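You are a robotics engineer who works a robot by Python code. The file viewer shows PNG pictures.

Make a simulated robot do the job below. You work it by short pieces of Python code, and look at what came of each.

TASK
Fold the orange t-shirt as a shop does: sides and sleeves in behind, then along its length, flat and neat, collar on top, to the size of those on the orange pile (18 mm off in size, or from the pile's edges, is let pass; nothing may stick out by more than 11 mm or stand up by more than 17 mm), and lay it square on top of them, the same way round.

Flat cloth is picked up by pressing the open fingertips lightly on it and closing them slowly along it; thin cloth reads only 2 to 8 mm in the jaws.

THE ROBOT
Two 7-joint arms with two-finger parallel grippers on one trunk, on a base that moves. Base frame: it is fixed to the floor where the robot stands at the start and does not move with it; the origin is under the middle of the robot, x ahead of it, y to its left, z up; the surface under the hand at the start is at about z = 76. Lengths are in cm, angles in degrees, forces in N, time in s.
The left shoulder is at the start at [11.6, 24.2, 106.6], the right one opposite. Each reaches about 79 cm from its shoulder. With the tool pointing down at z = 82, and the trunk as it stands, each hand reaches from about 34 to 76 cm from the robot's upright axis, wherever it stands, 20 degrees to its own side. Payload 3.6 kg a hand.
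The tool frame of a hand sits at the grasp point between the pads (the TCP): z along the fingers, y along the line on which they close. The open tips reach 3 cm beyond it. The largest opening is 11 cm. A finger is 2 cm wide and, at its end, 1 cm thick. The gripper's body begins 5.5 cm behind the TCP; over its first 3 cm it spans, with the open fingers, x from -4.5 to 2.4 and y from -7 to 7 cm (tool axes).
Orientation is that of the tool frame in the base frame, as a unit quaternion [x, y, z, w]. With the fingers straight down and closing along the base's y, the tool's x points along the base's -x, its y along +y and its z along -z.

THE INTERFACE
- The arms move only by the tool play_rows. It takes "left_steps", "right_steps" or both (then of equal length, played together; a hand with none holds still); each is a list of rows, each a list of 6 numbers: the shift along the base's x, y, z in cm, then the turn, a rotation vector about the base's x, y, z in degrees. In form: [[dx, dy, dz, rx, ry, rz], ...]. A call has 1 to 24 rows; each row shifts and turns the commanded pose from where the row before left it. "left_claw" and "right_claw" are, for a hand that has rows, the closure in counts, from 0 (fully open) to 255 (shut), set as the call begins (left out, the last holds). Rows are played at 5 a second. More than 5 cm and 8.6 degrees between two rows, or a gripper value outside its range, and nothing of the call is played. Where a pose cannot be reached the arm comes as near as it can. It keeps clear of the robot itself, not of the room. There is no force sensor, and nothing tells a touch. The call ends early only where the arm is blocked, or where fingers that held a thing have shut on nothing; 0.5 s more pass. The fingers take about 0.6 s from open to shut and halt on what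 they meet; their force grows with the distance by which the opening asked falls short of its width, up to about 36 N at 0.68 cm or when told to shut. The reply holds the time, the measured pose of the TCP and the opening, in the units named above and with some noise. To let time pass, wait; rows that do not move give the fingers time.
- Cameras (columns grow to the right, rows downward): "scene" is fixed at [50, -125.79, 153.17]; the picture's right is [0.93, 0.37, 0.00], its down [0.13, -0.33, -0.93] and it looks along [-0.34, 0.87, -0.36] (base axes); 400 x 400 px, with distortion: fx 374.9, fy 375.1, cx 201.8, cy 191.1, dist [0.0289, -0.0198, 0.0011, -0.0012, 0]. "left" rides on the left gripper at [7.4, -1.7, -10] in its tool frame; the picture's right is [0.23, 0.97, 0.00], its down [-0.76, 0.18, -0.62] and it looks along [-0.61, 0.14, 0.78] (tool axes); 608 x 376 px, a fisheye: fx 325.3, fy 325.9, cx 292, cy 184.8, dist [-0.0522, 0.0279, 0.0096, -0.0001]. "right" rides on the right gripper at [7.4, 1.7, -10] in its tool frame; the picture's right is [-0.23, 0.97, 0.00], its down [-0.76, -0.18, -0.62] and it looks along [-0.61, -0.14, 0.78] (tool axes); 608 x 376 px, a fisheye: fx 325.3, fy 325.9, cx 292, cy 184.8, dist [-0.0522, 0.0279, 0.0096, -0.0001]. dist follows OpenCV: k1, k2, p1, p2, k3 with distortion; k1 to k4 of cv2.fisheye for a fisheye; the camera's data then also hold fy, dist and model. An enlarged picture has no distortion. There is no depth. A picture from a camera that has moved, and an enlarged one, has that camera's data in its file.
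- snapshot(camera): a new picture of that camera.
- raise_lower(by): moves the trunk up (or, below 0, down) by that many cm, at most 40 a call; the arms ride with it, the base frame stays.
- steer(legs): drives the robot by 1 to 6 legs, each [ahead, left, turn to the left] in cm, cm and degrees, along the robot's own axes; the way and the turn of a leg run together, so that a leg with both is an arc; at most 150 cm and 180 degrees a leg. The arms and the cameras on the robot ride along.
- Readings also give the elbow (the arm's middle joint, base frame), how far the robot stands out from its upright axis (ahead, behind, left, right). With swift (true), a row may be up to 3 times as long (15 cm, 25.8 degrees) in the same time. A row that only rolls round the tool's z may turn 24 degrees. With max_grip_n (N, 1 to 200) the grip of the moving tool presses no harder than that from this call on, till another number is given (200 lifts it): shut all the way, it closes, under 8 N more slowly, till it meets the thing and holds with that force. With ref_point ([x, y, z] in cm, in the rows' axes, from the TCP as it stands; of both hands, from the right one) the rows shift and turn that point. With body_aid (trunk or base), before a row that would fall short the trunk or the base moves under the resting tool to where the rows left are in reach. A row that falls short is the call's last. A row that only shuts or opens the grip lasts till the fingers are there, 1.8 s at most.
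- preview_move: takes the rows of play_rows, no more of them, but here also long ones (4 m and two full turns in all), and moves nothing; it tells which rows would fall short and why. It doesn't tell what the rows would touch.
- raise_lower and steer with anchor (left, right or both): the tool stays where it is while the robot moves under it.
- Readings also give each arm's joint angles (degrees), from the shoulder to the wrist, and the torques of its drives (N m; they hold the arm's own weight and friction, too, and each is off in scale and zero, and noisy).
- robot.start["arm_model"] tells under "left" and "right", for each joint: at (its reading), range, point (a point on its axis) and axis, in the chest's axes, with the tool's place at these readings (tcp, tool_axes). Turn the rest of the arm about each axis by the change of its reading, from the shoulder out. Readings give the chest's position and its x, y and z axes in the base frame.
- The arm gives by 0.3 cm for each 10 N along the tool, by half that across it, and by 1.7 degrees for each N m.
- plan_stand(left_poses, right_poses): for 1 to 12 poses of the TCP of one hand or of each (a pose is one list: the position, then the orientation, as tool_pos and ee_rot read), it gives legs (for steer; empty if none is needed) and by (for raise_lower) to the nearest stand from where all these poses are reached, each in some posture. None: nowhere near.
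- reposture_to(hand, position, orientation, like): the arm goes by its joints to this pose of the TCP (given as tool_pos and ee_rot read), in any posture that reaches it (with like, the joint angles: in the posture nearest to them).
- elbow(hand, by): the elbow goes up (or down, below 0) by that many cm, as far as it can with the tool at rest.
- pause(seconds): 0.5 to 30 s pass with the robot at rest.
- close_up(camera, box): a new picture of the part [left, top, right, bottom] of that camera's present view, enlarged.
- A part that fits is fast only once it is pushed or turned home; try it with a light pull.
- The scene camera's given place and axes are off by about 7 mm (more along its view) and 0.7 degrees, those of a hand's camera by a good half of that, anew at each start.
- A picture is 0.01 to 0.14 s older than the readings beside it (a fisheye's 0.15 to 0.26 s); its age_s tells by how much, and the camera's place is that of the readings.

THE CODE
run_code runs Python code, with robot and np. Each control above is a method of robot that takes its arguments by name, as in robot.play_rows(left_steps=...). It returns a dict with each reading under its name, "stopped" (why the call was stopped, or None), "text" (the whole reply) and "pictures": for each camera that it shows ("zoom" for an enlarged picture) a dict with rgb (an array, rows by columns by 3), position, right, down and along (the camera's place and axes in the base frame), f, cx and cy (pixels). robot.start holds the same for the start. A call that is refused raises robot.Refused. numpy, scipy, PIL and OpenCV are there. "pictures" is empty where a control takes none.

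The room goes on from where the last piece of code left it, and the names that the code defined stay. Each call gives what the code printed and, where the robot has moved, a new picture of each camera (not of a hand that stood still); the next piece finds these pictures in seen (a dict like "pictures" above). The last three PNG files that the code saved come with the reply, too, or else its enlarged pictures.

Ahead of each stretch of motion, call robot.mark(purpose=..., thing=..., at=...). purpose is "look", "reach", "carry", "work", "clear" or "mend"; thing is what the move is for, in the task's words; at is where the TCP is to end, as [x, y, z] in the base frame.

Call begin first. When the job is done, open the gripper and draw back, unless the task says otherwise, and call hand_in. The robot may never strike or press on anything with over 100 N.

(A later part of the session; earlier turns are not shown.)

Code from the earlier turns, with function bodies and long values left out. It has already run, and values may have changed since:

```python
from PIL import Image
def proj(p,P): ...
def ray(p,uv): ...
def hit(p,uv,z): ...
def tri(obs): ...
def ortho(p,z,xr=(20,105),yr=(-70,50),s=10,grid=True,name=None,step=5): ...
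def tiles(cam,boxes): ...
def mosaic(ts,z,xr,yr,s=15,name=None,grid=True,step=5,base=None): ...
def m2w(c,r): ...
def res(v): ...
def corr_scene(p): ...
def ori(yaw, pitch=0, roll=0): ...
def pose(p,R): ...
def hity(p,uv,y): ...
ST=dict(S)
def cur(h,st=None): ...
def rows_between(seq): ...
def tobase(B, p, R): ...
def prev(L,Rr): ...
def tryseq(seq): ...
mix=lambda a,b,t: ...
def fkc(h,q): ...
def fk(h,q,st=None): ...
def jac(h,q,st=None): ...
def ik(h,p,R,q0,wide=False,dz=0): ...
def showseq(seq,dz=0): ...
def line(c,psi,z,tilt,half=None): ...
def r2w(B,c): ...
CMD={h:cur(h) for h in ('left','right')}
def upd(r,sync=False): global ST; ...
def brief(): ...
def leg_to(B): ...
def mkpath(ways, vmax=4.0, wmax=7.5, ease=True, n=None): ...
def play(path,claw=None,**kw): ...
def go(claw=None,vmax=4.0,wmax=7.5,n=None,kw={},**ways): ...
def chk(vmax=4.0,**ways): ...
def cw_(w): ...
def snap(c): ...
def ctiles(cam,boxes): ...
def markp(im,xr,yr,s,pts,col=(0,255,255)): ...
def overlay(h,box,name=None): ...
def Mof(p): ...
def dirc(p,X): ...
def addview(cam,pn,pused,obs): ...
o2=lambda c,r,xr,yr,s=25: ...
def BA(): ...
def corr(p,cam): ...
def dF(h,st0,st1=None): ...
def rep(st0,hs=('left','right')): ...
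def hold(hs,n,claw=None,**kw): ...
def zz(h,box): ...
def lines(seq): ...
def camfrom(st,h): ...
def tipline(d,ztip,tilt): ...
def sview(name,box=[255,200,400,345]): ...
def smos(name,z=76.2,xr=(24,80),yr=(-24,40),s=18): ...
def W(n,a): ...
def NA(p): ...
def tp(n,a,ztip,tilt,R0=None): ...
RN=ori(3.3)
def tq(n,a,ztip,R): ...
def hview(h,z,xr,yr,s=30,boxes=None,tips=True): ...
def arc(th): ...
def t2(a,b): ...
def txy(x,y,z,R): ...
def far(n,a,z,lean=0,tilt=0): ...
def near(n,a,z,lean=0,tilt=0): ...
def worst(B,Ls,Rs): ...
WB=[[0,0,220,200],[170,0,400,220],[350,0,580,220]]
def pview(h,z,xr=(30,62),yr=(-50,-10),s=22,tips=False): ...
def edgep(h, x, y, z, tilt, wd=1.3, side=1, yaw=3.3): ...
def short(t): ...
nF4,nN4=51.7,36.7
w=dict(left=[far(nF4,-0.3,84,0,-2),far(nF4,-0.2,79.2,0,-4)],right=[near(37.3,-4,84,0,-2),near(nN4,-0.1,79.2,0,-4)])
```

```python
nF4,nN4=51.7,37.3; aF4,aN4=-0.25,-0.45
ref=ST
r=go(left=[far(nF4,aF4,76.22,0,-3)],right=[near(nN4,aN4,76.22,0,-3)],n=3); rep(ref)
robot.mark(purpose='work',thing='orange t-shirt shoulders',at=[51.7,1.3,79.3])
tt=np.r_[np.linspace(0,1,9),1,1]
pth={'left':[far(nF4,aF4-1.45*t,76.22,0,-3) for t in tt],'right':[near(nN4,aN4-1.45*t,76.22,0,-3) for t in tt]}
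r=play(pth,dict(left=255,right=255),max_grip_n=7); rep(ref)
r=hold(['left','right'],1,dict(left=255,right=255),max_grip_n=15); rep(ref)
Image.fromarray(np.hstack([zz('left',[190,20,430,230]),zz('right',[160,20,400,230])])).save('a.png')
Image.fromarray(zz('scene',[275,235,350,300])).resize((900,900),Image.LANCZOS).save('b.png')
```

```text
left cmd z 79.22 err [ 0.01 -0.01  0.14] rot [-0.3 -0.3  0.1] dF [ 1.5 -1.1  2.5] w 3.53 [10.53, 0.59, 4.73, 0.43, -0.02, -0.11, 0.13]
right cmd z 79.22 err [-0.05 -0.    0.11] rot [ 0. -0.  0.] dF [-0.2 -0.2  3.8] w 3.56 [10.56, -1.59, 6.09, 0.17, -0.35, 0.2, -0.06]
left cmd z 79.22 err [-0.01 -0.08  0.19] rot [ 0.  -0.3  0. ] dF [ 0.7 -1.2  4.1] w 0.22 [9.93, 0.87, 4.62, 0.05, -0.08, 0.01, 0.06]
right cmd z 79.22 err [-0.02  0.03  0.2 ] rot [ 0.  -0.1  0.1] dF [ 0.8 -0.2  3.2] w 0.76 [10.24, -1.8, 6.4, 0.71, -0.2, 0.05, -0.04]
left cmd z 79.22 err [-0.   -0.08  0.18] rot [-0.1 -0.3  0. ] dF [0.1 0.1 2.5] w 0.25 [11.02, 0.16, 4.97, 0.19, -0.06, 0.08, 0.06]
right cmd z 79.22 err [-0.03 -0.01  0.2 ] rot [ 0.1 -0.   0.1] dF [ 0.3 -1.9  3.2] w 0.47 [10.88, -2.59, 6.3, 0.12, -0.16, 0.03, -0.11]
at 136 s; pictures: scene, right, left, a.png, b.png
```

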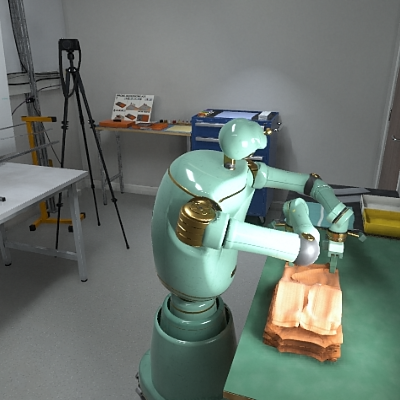

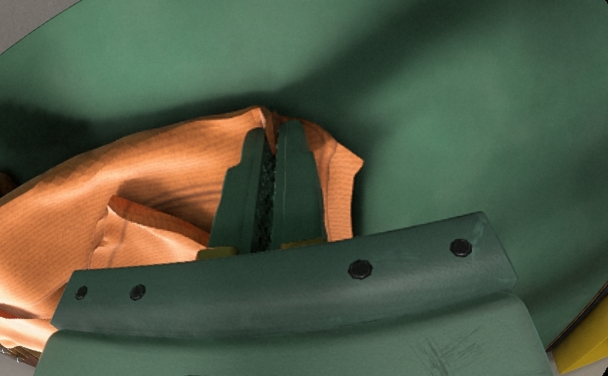

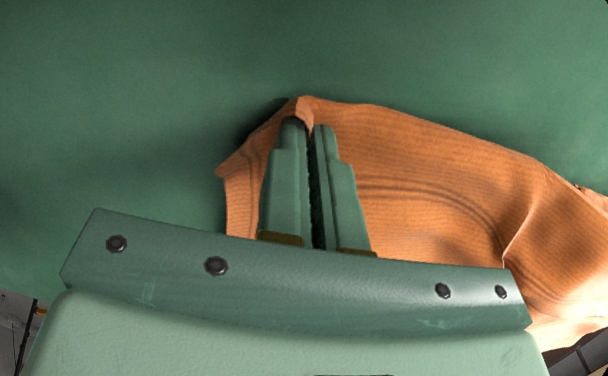

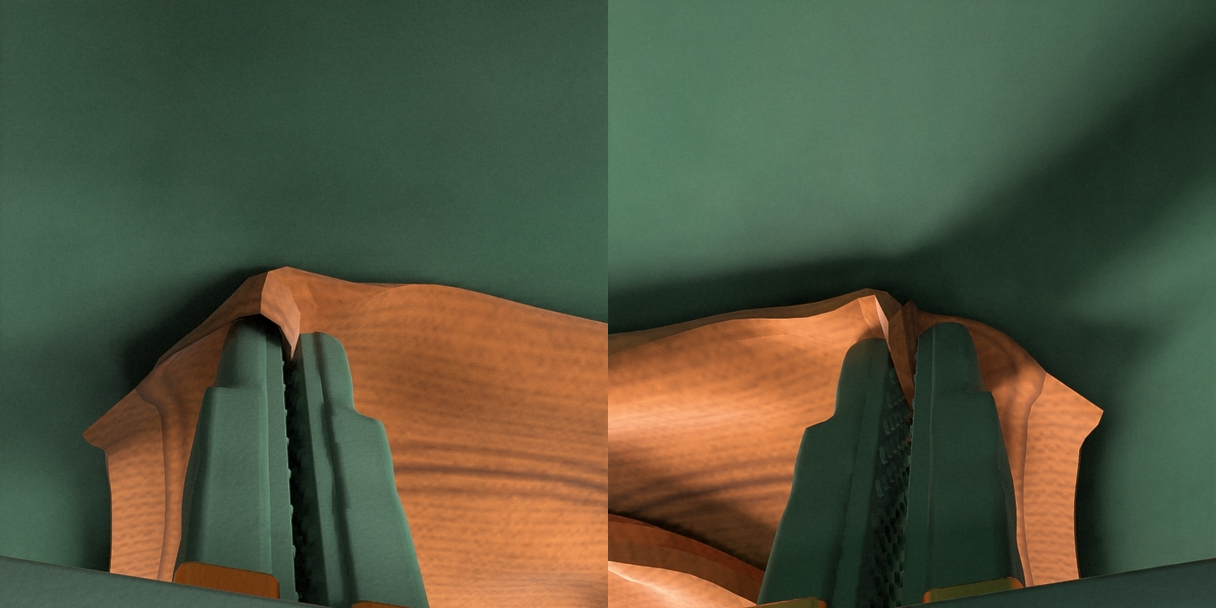

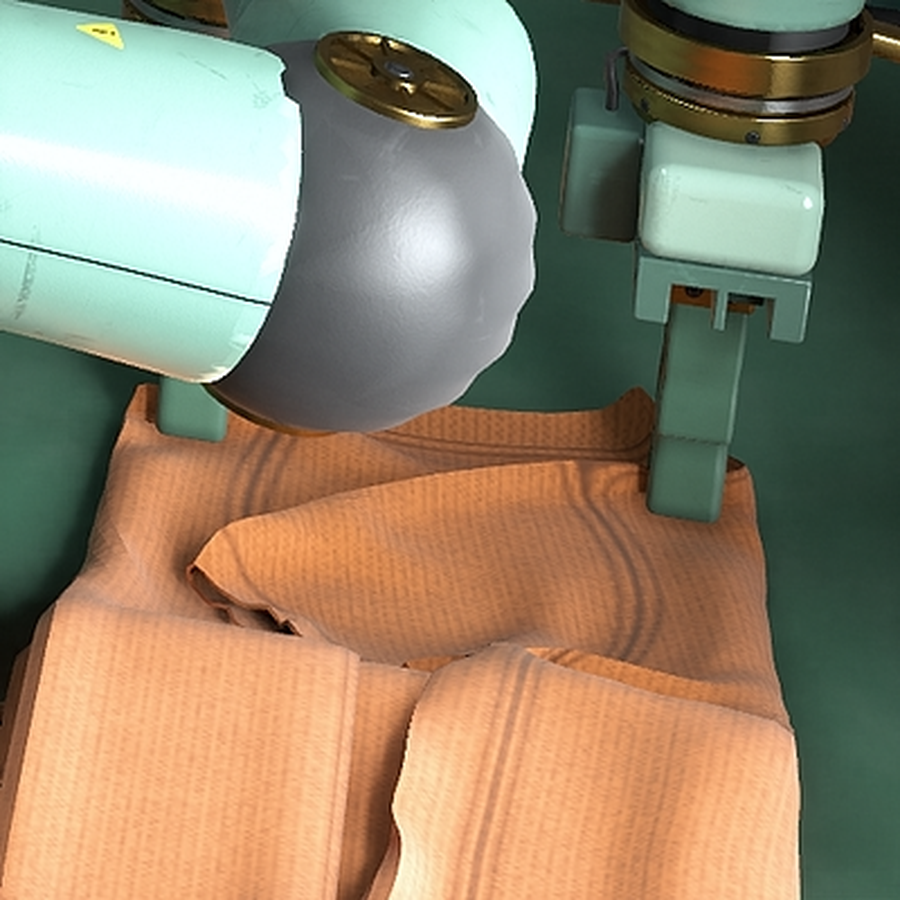

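```python
robot.mark(purpose='work',thing='orange t-shirt collar half',at=[54,-38.5,87])
seq=[(-1.9,82,0),(-4.6,92.8,4),(-11.8,100.2,12),(-21,103,22)]
w=dict(left=[far(nF4,a+.1,z,0,t) for a,z,t in seq],right=[near(nN4-.1,a,z,0,t) for a,z,t in seq]); chk(**w)
r=go(vmax=3.0,**w); brief()
Image.fromarray(np.hstack([zz('left',[130,0,480,260]),zz('right',[130,0,480,260])])).save('a.png')
sview('b.png',[255,195,385,370])
```

```text
11 rows: left hand would fall short: row 9, 10, 11 (row 9: joint 5 at its end (1 is at the shoulder); short by 1.1 cm and 1.0 degrees; another posture of the arm reaches the last pose; with body_aid the robot looks for a place from which the rows are in reach)
left [ 52.57 -12.17 104.3 ] err [-0.31  6.84 -1.48] 6.8 w 0.25 [133.5, 2.9, -97.1, 78.0, 163.9, -133.5, -54.0]
right [ 38.14 -15.48 105.1 ] err [-0.27  4.47 -0.68] 4.3 w 0.43 [104.2, 18.3, -52.7, 124.1, -121.5, 130.6, -121.6]
t 138.6 [2.8, -12.83, -0.2] [12.38, -12.99, 107.16]
at 139 s; pictures: scene, right, left, a.png, b.png
```

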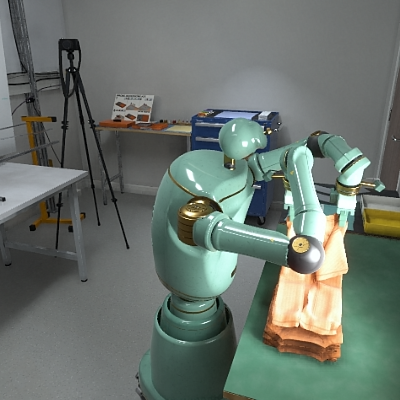

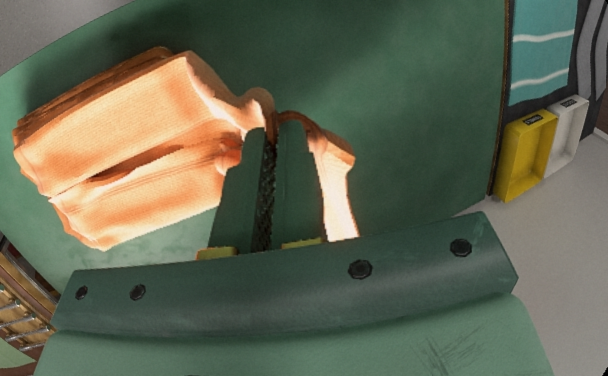

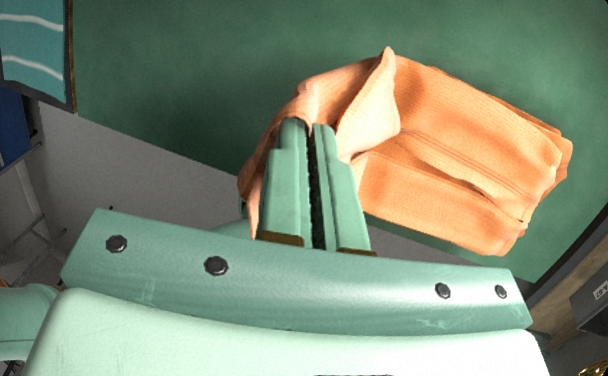

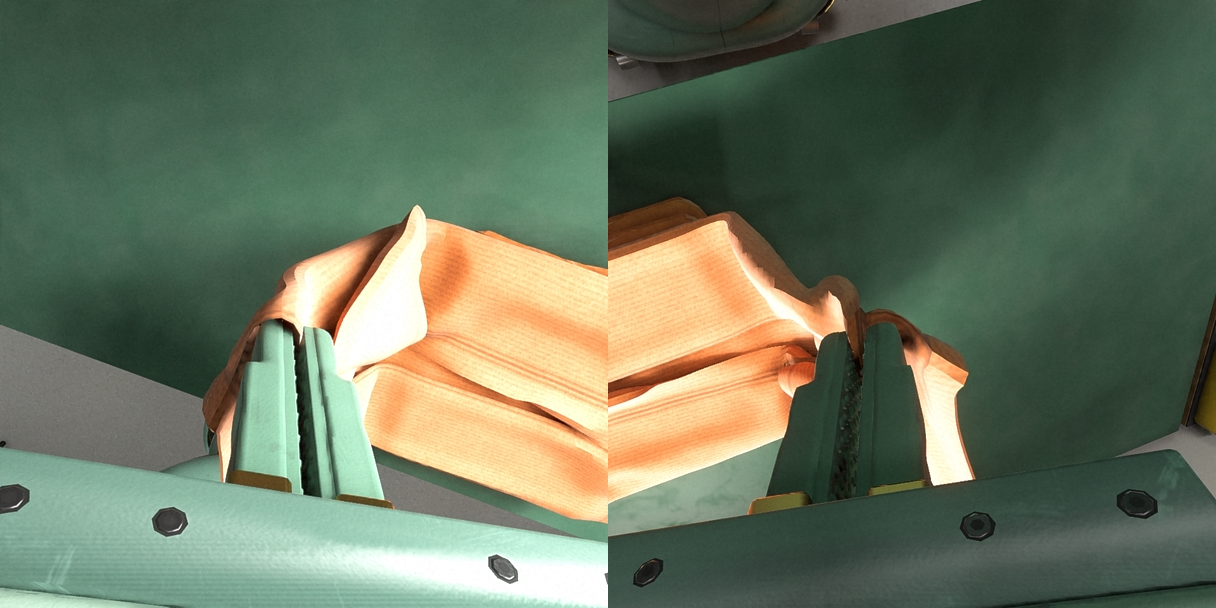

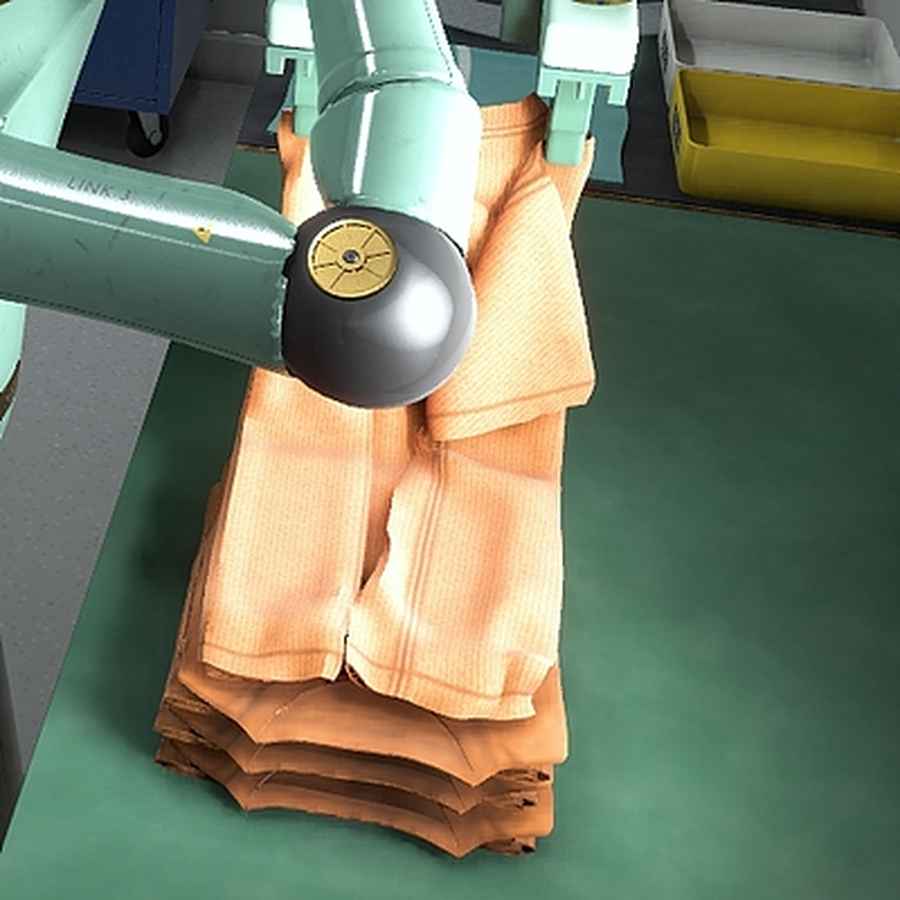

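```python
for h in CMD: CMD[h]=cur(h)
zl=corr(robot.close_up(camera='left',box=[290,20,470,200])['pictures']['zoom'],'left'); Image.fromarray(zl['rgb']).resize((1000,1000),Image.LANCZOS).save('a.png')
zs=corr(robot.close_up(camera='scene',box=[285,205,365,295])['pictures']['zoom'],'scene'); Image.fromarray(zs['rgb']).resize((1000,1000),Image.LANCZOS).save('b.png')
zr=corr(robot.close_up(camera='right',box=[150,30,330,210])['pictures']['zoom'],'right'); Image.fromarray(zr['rgb']).resize((1000,1000),Image.LANCZOS).save('c.png')
```

```text
at 139 s; pictures: a.png, b.png, c.png
```

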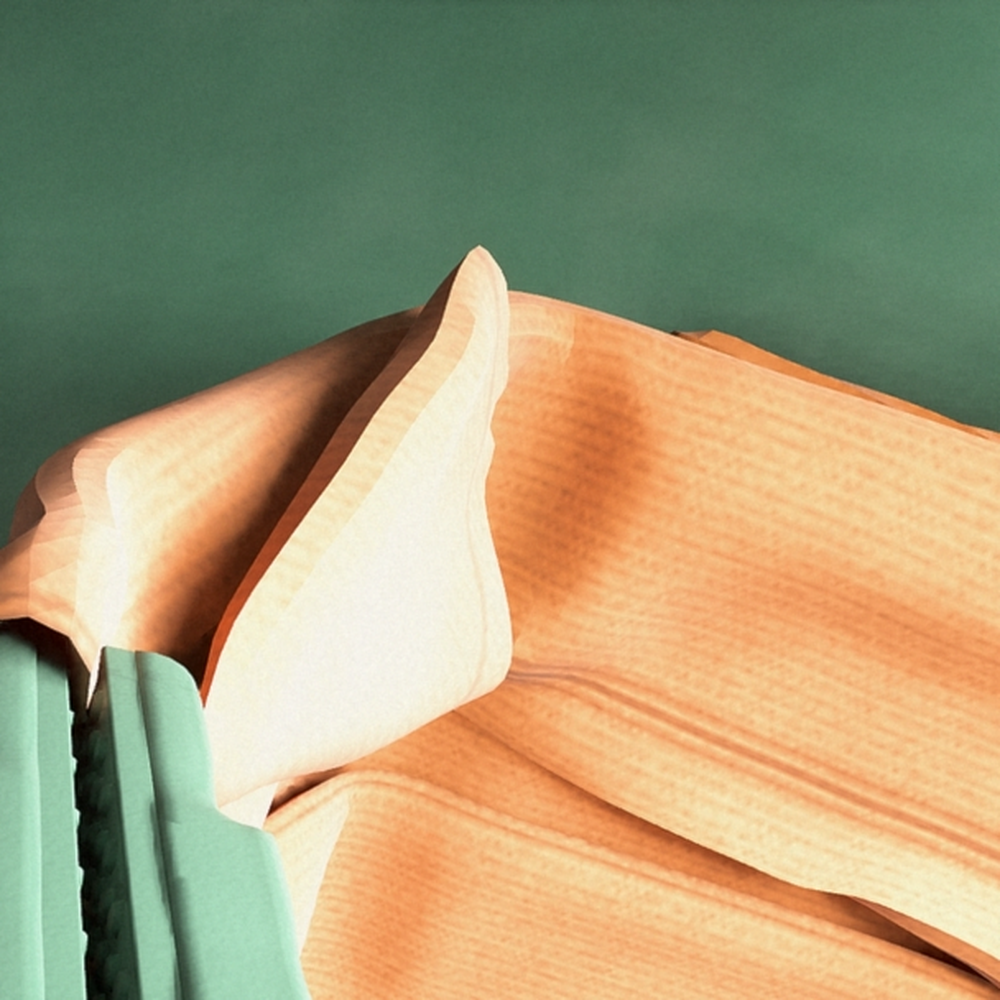

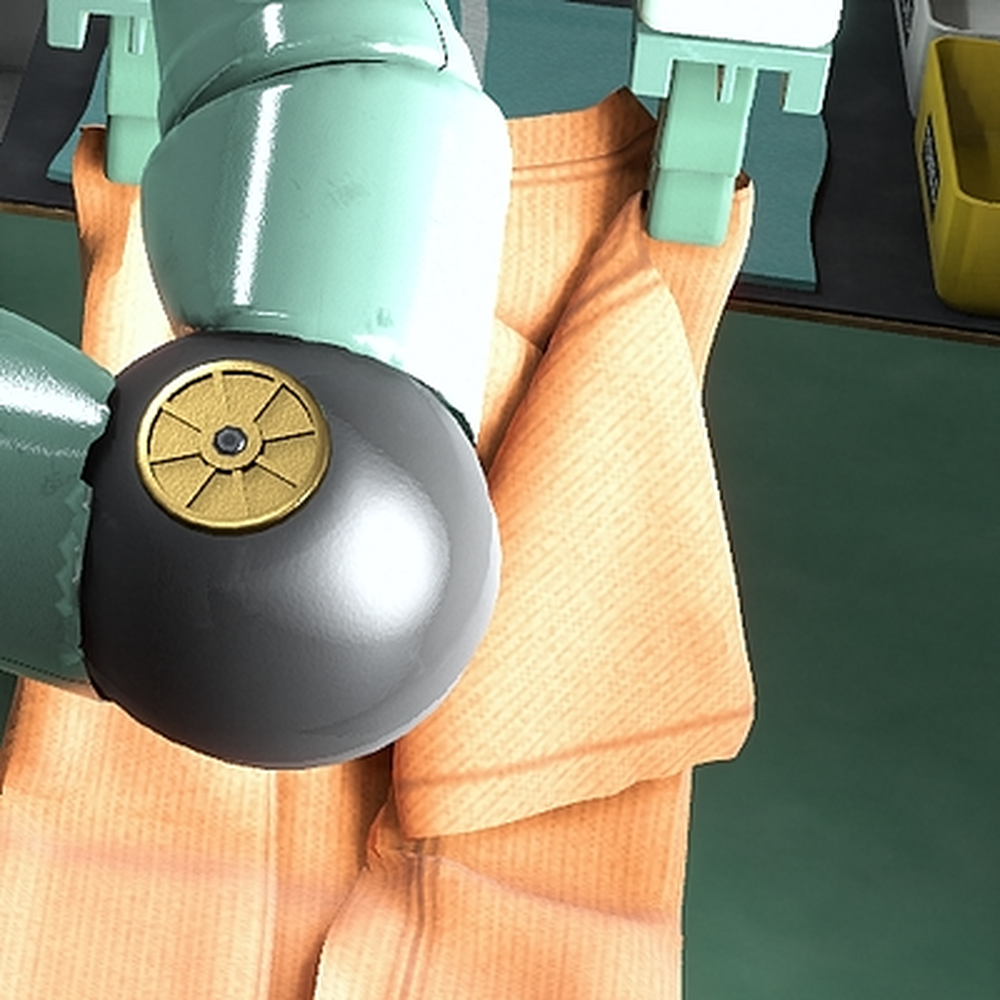

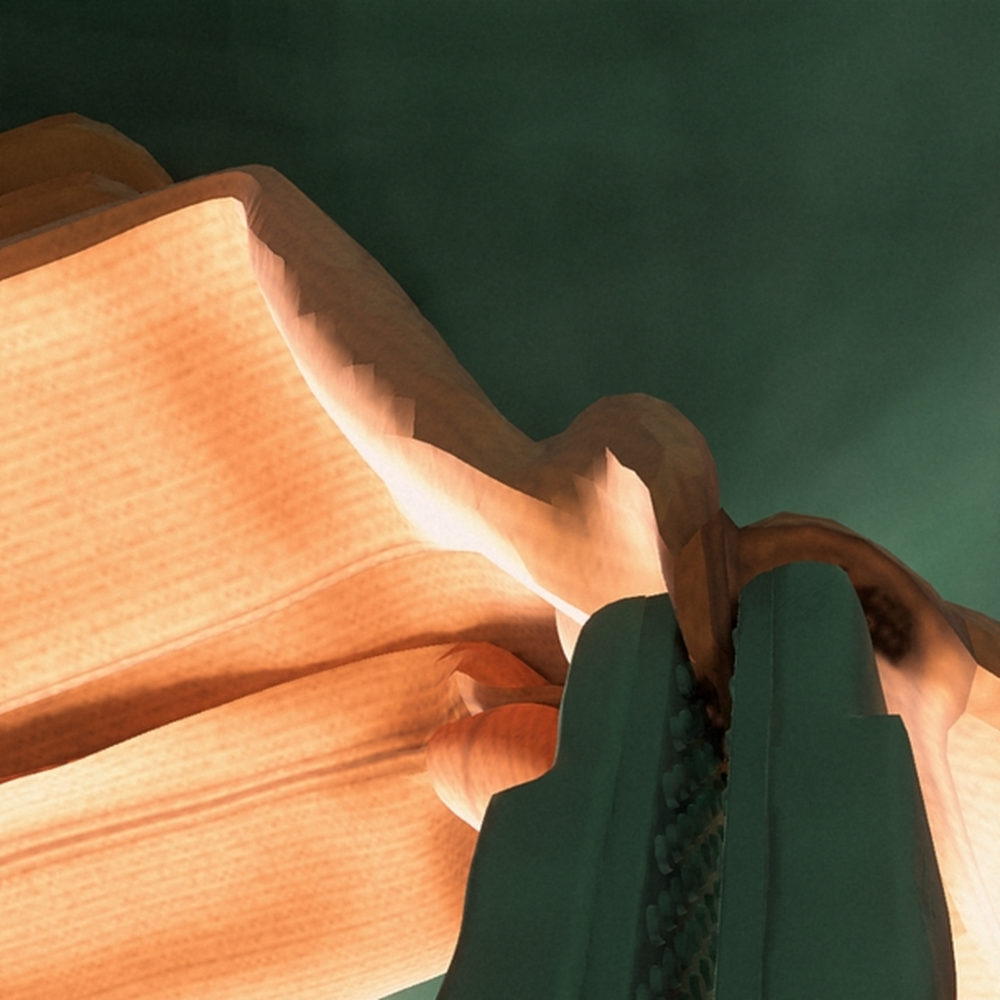

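```python
def t3(*obs):
    X,e=tri([(z,np.array(uv)*z['rgb'].shape[0]/1000) for z,uv in obs]); return X.round(2),NA(X).round(2),e
print('tip',t3((zl,(482,246)),(zs,(748,740))))
print('low',t3((zl,(503,682)),(zs,(412,835)),(zr,(428,760))))
print('far edge at pile',t3((zl,(520,293)),(zs,(683,925))))
for h in ('left','right'):
    p,R=cur(h); tpz=p+R.apply([0,0,3]); print(h,tpz.round(2),NA(tpz).round(2),R.apply([0,0,1]).round(2))
```

```text
tip (array([ 56.08, -14.52,  86.78]), array([ 55.15, -17.72]), [array([ 1.9, -3.2]), array([-1.3, -0.5])])
low (array([ 47.89, -19.14,  84.42]), array([ 46.71, -21.87]), [array([-1.7,  3.8]), array([3. , 0.8]), array([-0.5, -2.2])])
far edge at pile (array([ 54.94, -16.11,  81.39]), array([ 53.92, -19.24]), [array([ 4.4, -7.1]), array([-3.5, -1.4])])
left [ 52.54 -11.39 101.4 ] [ 51.8  -14.39] [-0.01  0.26 -0.97]
right [ 38.1  -14.57 102.24] [ 37.2  -16.74] [-0.01  0.3  -0.95]
at 139 s; pictures: none, as the robot has not moved
```

```python
b0=tuple(ST['robot x, y, heading'])
for BE in [(-1,-30,0),(-1,-33,0),(0,-30,-6)]:
  for tl in (1.0,1.6):
    L=[tobase(mix(b0,BE,t),*CMD['left']) for t in (.25,.5,.75,1)]; Rr=[tobase(mix(b0,BE,t),*CMD['right']) for t in (.25,.5,.75,1)]
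    seq=[(-1,-22,103,15),(-2.5,-29,99.5,18),(-1,-35,93,22),(0,-41.4,85,25)]
    L+=[tobase(BE,*far(nF4+dn,a,z,0,t*tl)) for dn,a,z,t in seq]; Rr+=[tobase(BE,*near(nN4+dn,a,z,0,t*tl)) for dn,a,z,t in seq]
    print(BE,tl,short(prev(L,Rr)['text']))
```

```text
(-1, -30, 0) 1.0 left hand would fall short: row 8 (row 8: joint 2 at its end (1 is at the shoulder); short by 3.4 cm and 1.0 degrees
(-1, -30, 0) 1.6 left hand would fall short: row 5, 6, 7, 8 (row 5: joint 5 at its end (1 is at the shoulder); short by 2.2 cm and 2.0 degrees
(-1, -33, 0) 1.0 every row is in reach
(-1, -33, 0) 1.6 left hand would fall short: row 5, 6, 7, 8 (row 5: joint 5 at its end (1 is at the shoulder); short by 0.8 cm and 1.0 degrees
(0, -30, -6) 1.0 every row is in reach
(0, -30, -6) 1.6 left hand would fall short: row 5, 6, 7, 8 (row 5: joint 5 at its end (1 is at the shoulder); short by 2.6 cm and 3.0 degrees
at 139 s; pictures: scene
```

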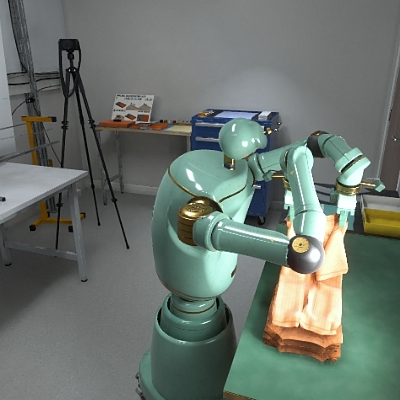

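```python
BE=(-1,-32.5,-2)
L=[tobase(mix(b0,BE,t),*CMD['left']) for t in (.25,.5,.75,1)]; Rr=[tobase(mix(b0,BE,t),*CMD['right']) for t in (.25,.5,.75,1)]
seq=[(-1,-22,103,15),(-2.5,-29,99.5,18),(-1,-35,93,22),(0,-41.4,85,25)]
L+=[tobase(BE,*far(nF4+dn,a,z,0,t)) for dn,a,z,t in seq]; Rr+=[tobase(BE,*near(nN4+dn,a,z,0,t)) for dn,a,z,t in seq]
t=prev(L,Rr)['text']; print(short(t))
if t.startswith('every'):
    r=upd(robot.steer(legs=[leg_to(BE)],anchor='both'),True); brief(); sview('b.png',[255,195,385,370])
```

```text
every row is in reach
left [ 52.57 -11.9  104.27] err [0. 0. 0.] 0.0 w 0.25 [133.4, 35.7, -99.1, 94.0, 159.8, -140.6, -64.5]
right [ 38.16 -15.35 105.09] err [0. 0. 0.] 0.0 w 0.43 [112.6, -14.8, -64.7, 82.9, -127.8, 118.8, -125.7]
t 143.8 [-0.82, -32.46, -2.0] [8.65, -32.76, 107.03]
at 144 s; pictures: scene, b.png
```

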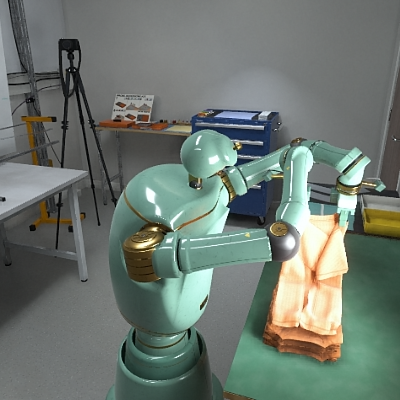

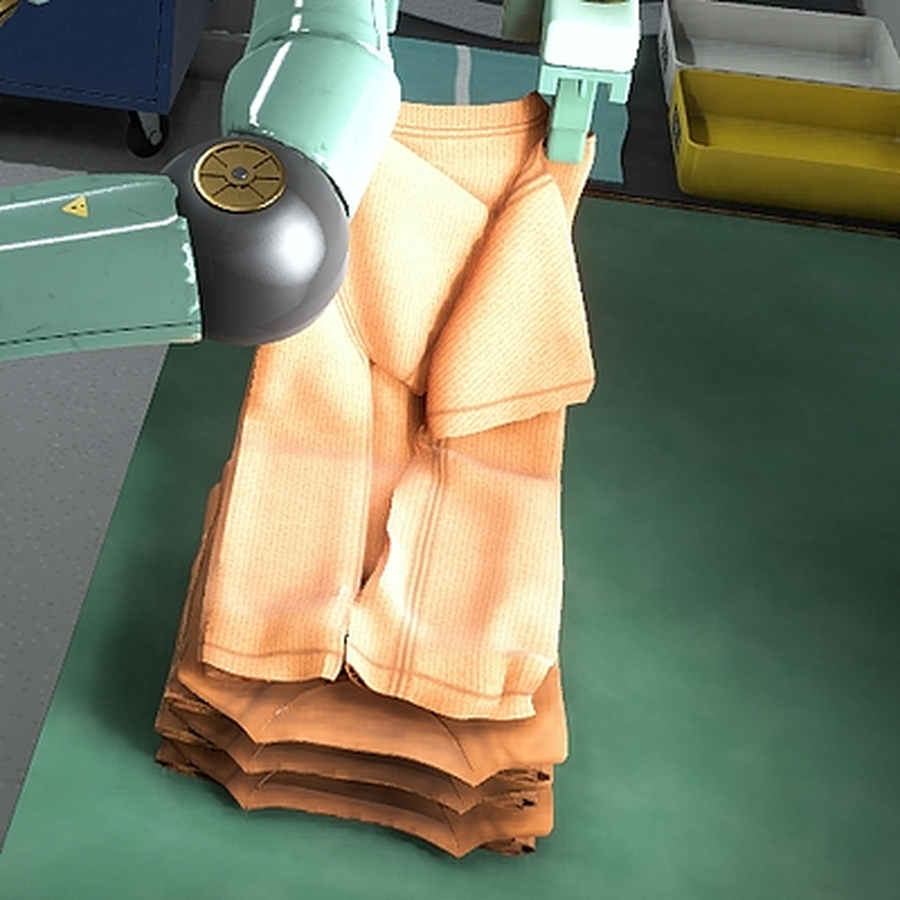

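```python
def sgo(claw=None,vmax=4.0,wmax=7.5,n=None,kw={},**ways):
    path=mkpath(ways,vmax,wmax,n=n); N=len(next(iter(path.values())))-1; idx=np.unique(np.linspace(0,N,min(N,24)+1).round().astype(int))
    t=robot.preview_move(**{h+'_steps':rows_between([path[h][i] for i in idx]) for h in path})['text']
    if not t.startswith('every'): raise RuntimeError(t)
    return play(path,claw,**kw)
def both(seq): return dict(left=[far(nF4+dn,a+.1,z,0,t) for dn,a,z,t in seq],right=[near(nN4-.1+dn,a,z,0,t) for dn,a,z,t in seq])
def look3():
    global zl,zs,zr
    zl=corr(robot.close_up(camera='left',box=[170,0,470,230])['pictures']['zoom'],'left'); zr=corr(robot.close_up(camera='right',box=[150,0,450,230])['pictures']['zoom'],'right')
    Image.fromarray(np.hstack([zl['rgb'],zr['rgb']])).save('a.png')
    zs=corr(robot.close_up(camera='scene',box=[265,230,375,360])['pictures']['zoom'],'scene'); Image.fromarray(zs['rgb']).resize((1000,1000),Image.LANCZOS).save('b.png')
robot.mark(purpose='work',thing='orange t-shirt collar half',at=[54,-39.5,87.5])
r=sgo(vmax=2.5,**both([(-1,-21,103,15),(-2.2,-26.5,101.3,17)])); brief(); look3()
```

```text
left [ 50.97 -24.4  104.14] err [-0.02 -0.02 -0.03] 0.3 w 0.25 [136.0, 15.7, -102.5, 86.1, 162.5, -132.4, -60.2]
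right [ 36.52 -25.4  104.22] err [ 0.   -0.08  0.05] 0.1 w 0.43 [108.3, 1.6, -62.1, 105.8, -125.3, 123.3, -121.8]
t 146.3 [-0.82, -32.45, -2.0] [8.62, -32.8, 107.07]
at 149 s; pictures: scene, right, left, a.png, b.png
```

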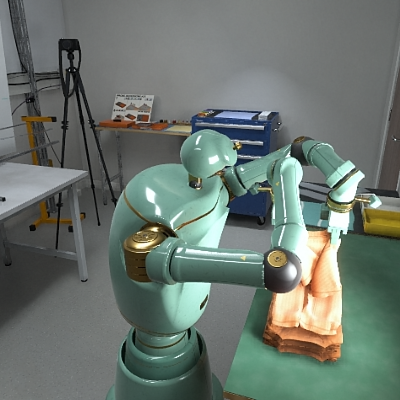

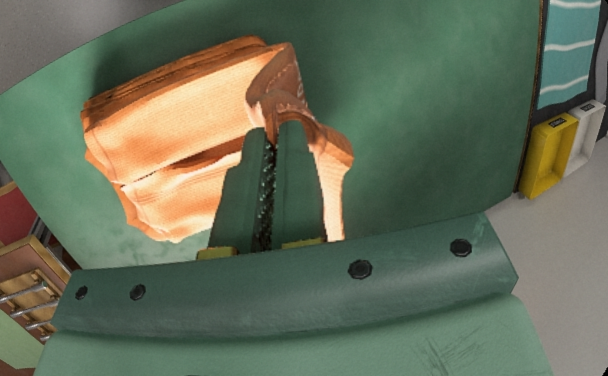

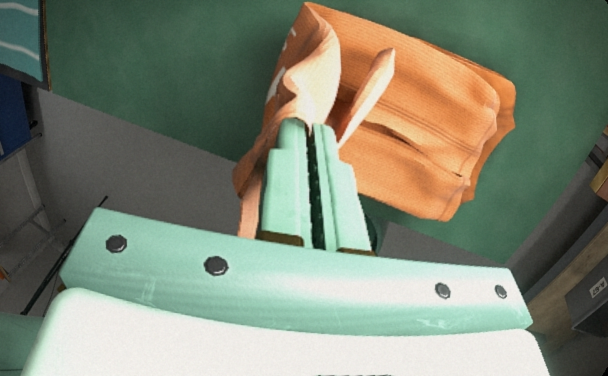

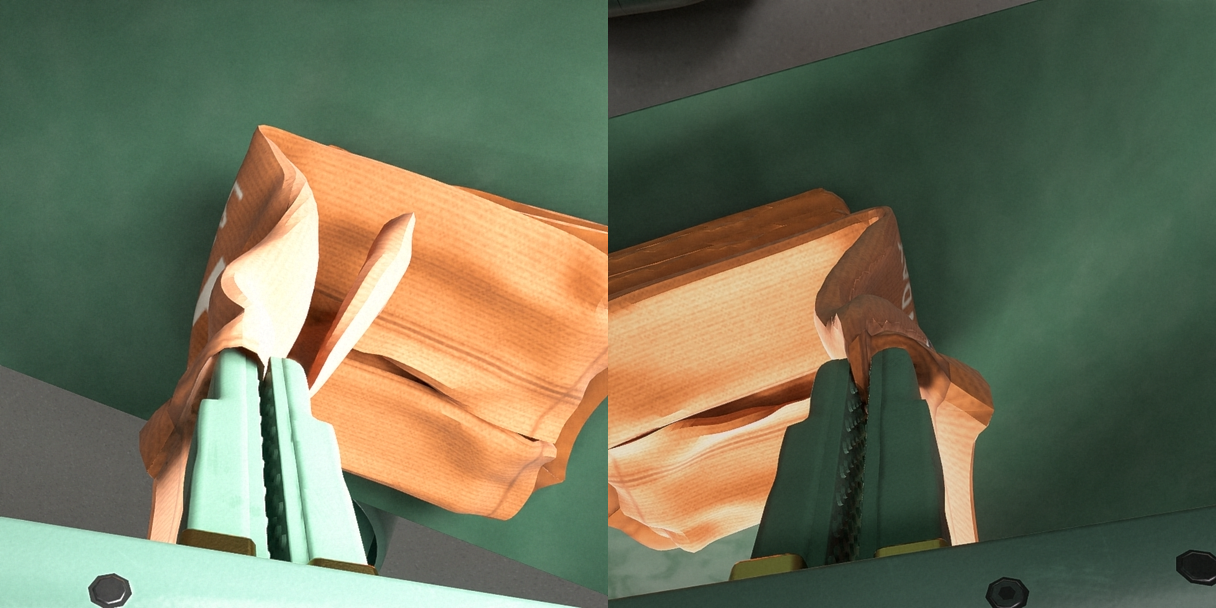

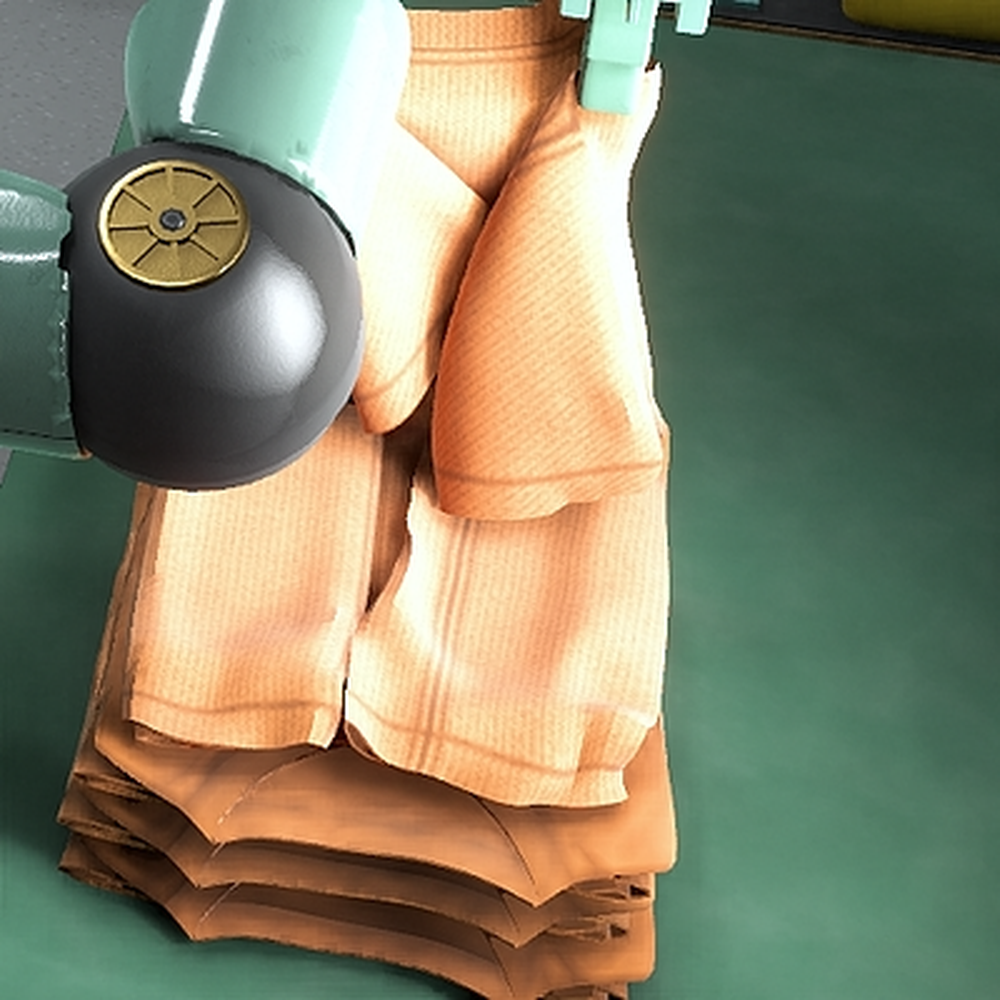

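```python
k=1000/608
print('tip',t3((zl,(412*k,214*k)),(zs,(660,490))))
print('far fold corner',t3((zl,(262*k,126*k)),(zs,(668,428))))
print('hem far',t3((zl,(606*k,262*k)),(zs,(655,722))))
print('hem near',t3((zl,(503*k,519*k)),(zs,(128,718))))
```

```text
tip (array([ 54.43, -26.56,  86.5 ]), array([ 52.81, -29.65]), [array([ 3.7, -6. ]), array([-3.1, -1.3])])
far fold corner (array([ 55.  , -17.77,  83.48]), array([ 53.89, -20.91]), [array([ 0.2, -0.4]), array([-0.2, -0.1])])
hem far (array([ 55.06, -36.38,  83.75]), array([ 52.87, -39.49]), [array([ 3.9, -4.6]), array([-2.9, -1. ])])
hem near (array([ 38.02, -41.63,  82.77]), array([ 35.56, -43.75]), [array([ 0.7, -0.8]), array([-0.6, -0.6])])
at 149 s; pictures: none, as the robot has not moved
```

```python
r=sgo(vmax=2.0,**both([(-3.2,-26.6,98,18),(-2.5,-30.5,94.5,20),(-1.2,-35.5,90.5,22)])); brief(); look3()
```

```text
left [ 52.47 -33.61  93.25] err [-0.05 -0.05 -0.03] 0.3 w 0.25 [121.8, -3.2, -104.8, 70.2, 150.5, -128.0, -59.4]
right [ 38.04 -34.56  93.25] err [-0.01 -0.07 -0.03] 0.4 w 0.43 [88.9, 23.3, -63.8, 125.0, -130.5, 113.7, -125.2]
t 152.0 [-0.82, -32.46, -2.0] [8.66, -32.81, 107.01]
at 154 s; pictures: scene, right, left, a.png, b.png
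```

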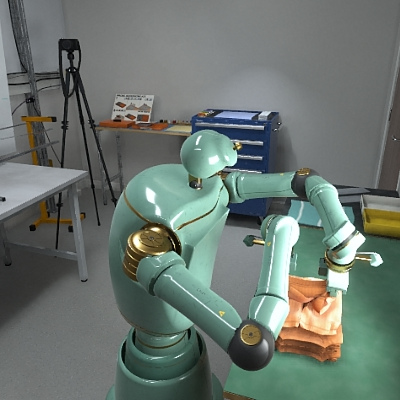

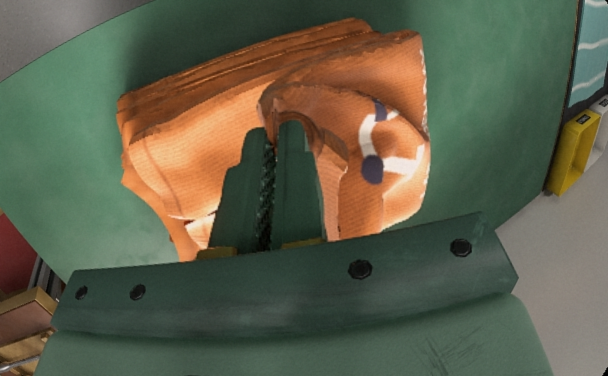

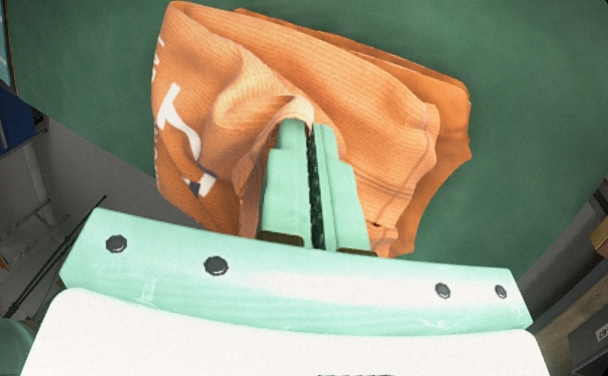

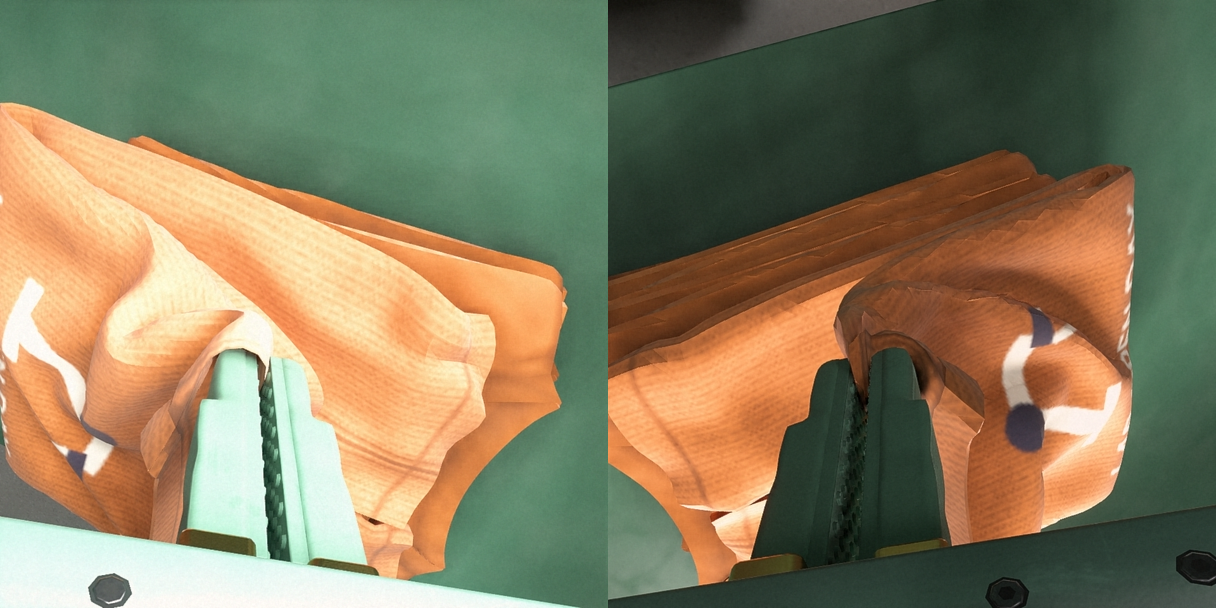

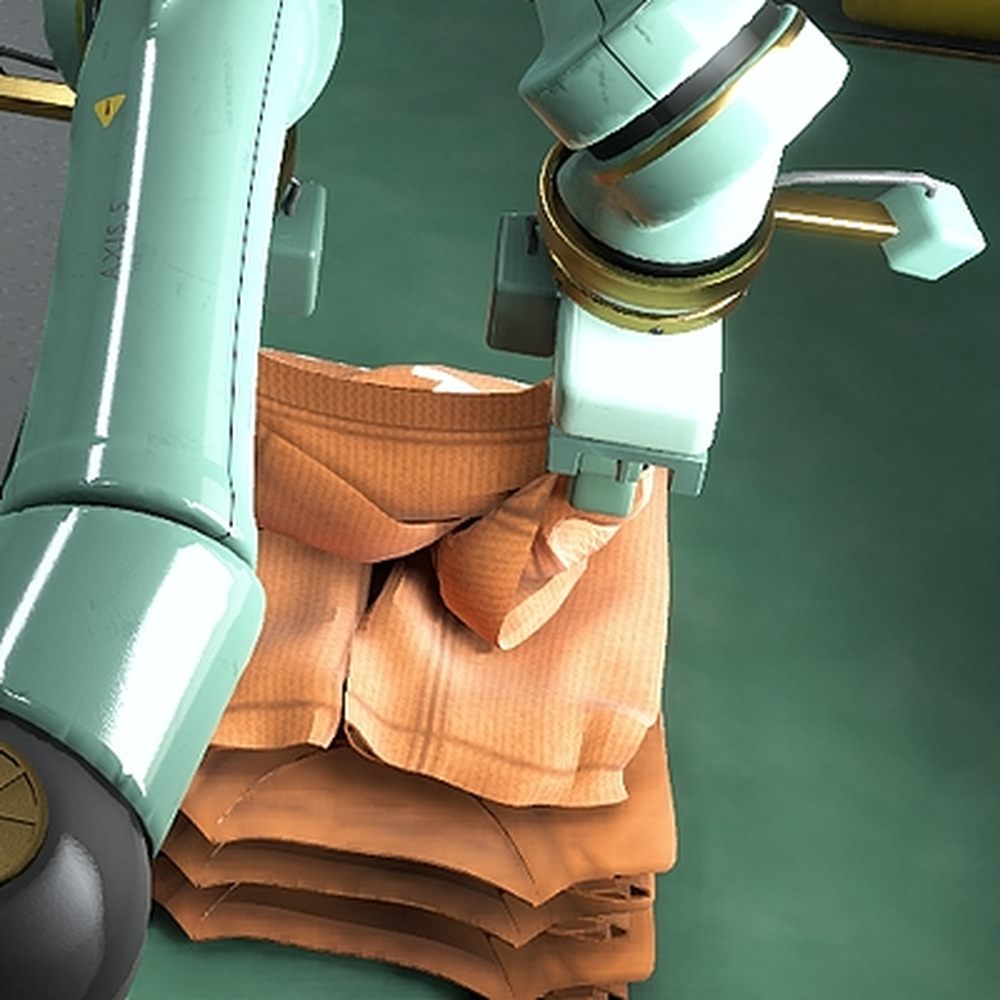

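```python
r=sgo(vmax=1.8,**both([(-0.3,-39.3,88,24),(0,-41.3,85.6,25)])); brief(); look3()
Image.fromarray(np.hstack([pview('left',84),pview('right',84)])).save('c.png')
```

```text
left [ 54.04 -39.49  88.34] err [-0.02 -0.07  0.02] 0.1 w 0.25 [112.4, -20.4, -107.0, 43.1, 146.6, -131.9, -65.8]
right [ 39.57 -40.36  88.29] err [-0.02 -0.   -0.03] 0.4 w 0.43 [79.3, 37.3, -62.7, 128.2, -128.9, 104.6, -133.5]
t 157.5 [-0.82, -32.45, -2.0] [8.65, -32.81, 107.02]
at 158 s; pictures: scene, right, left, a.png, b.png, c.png
```

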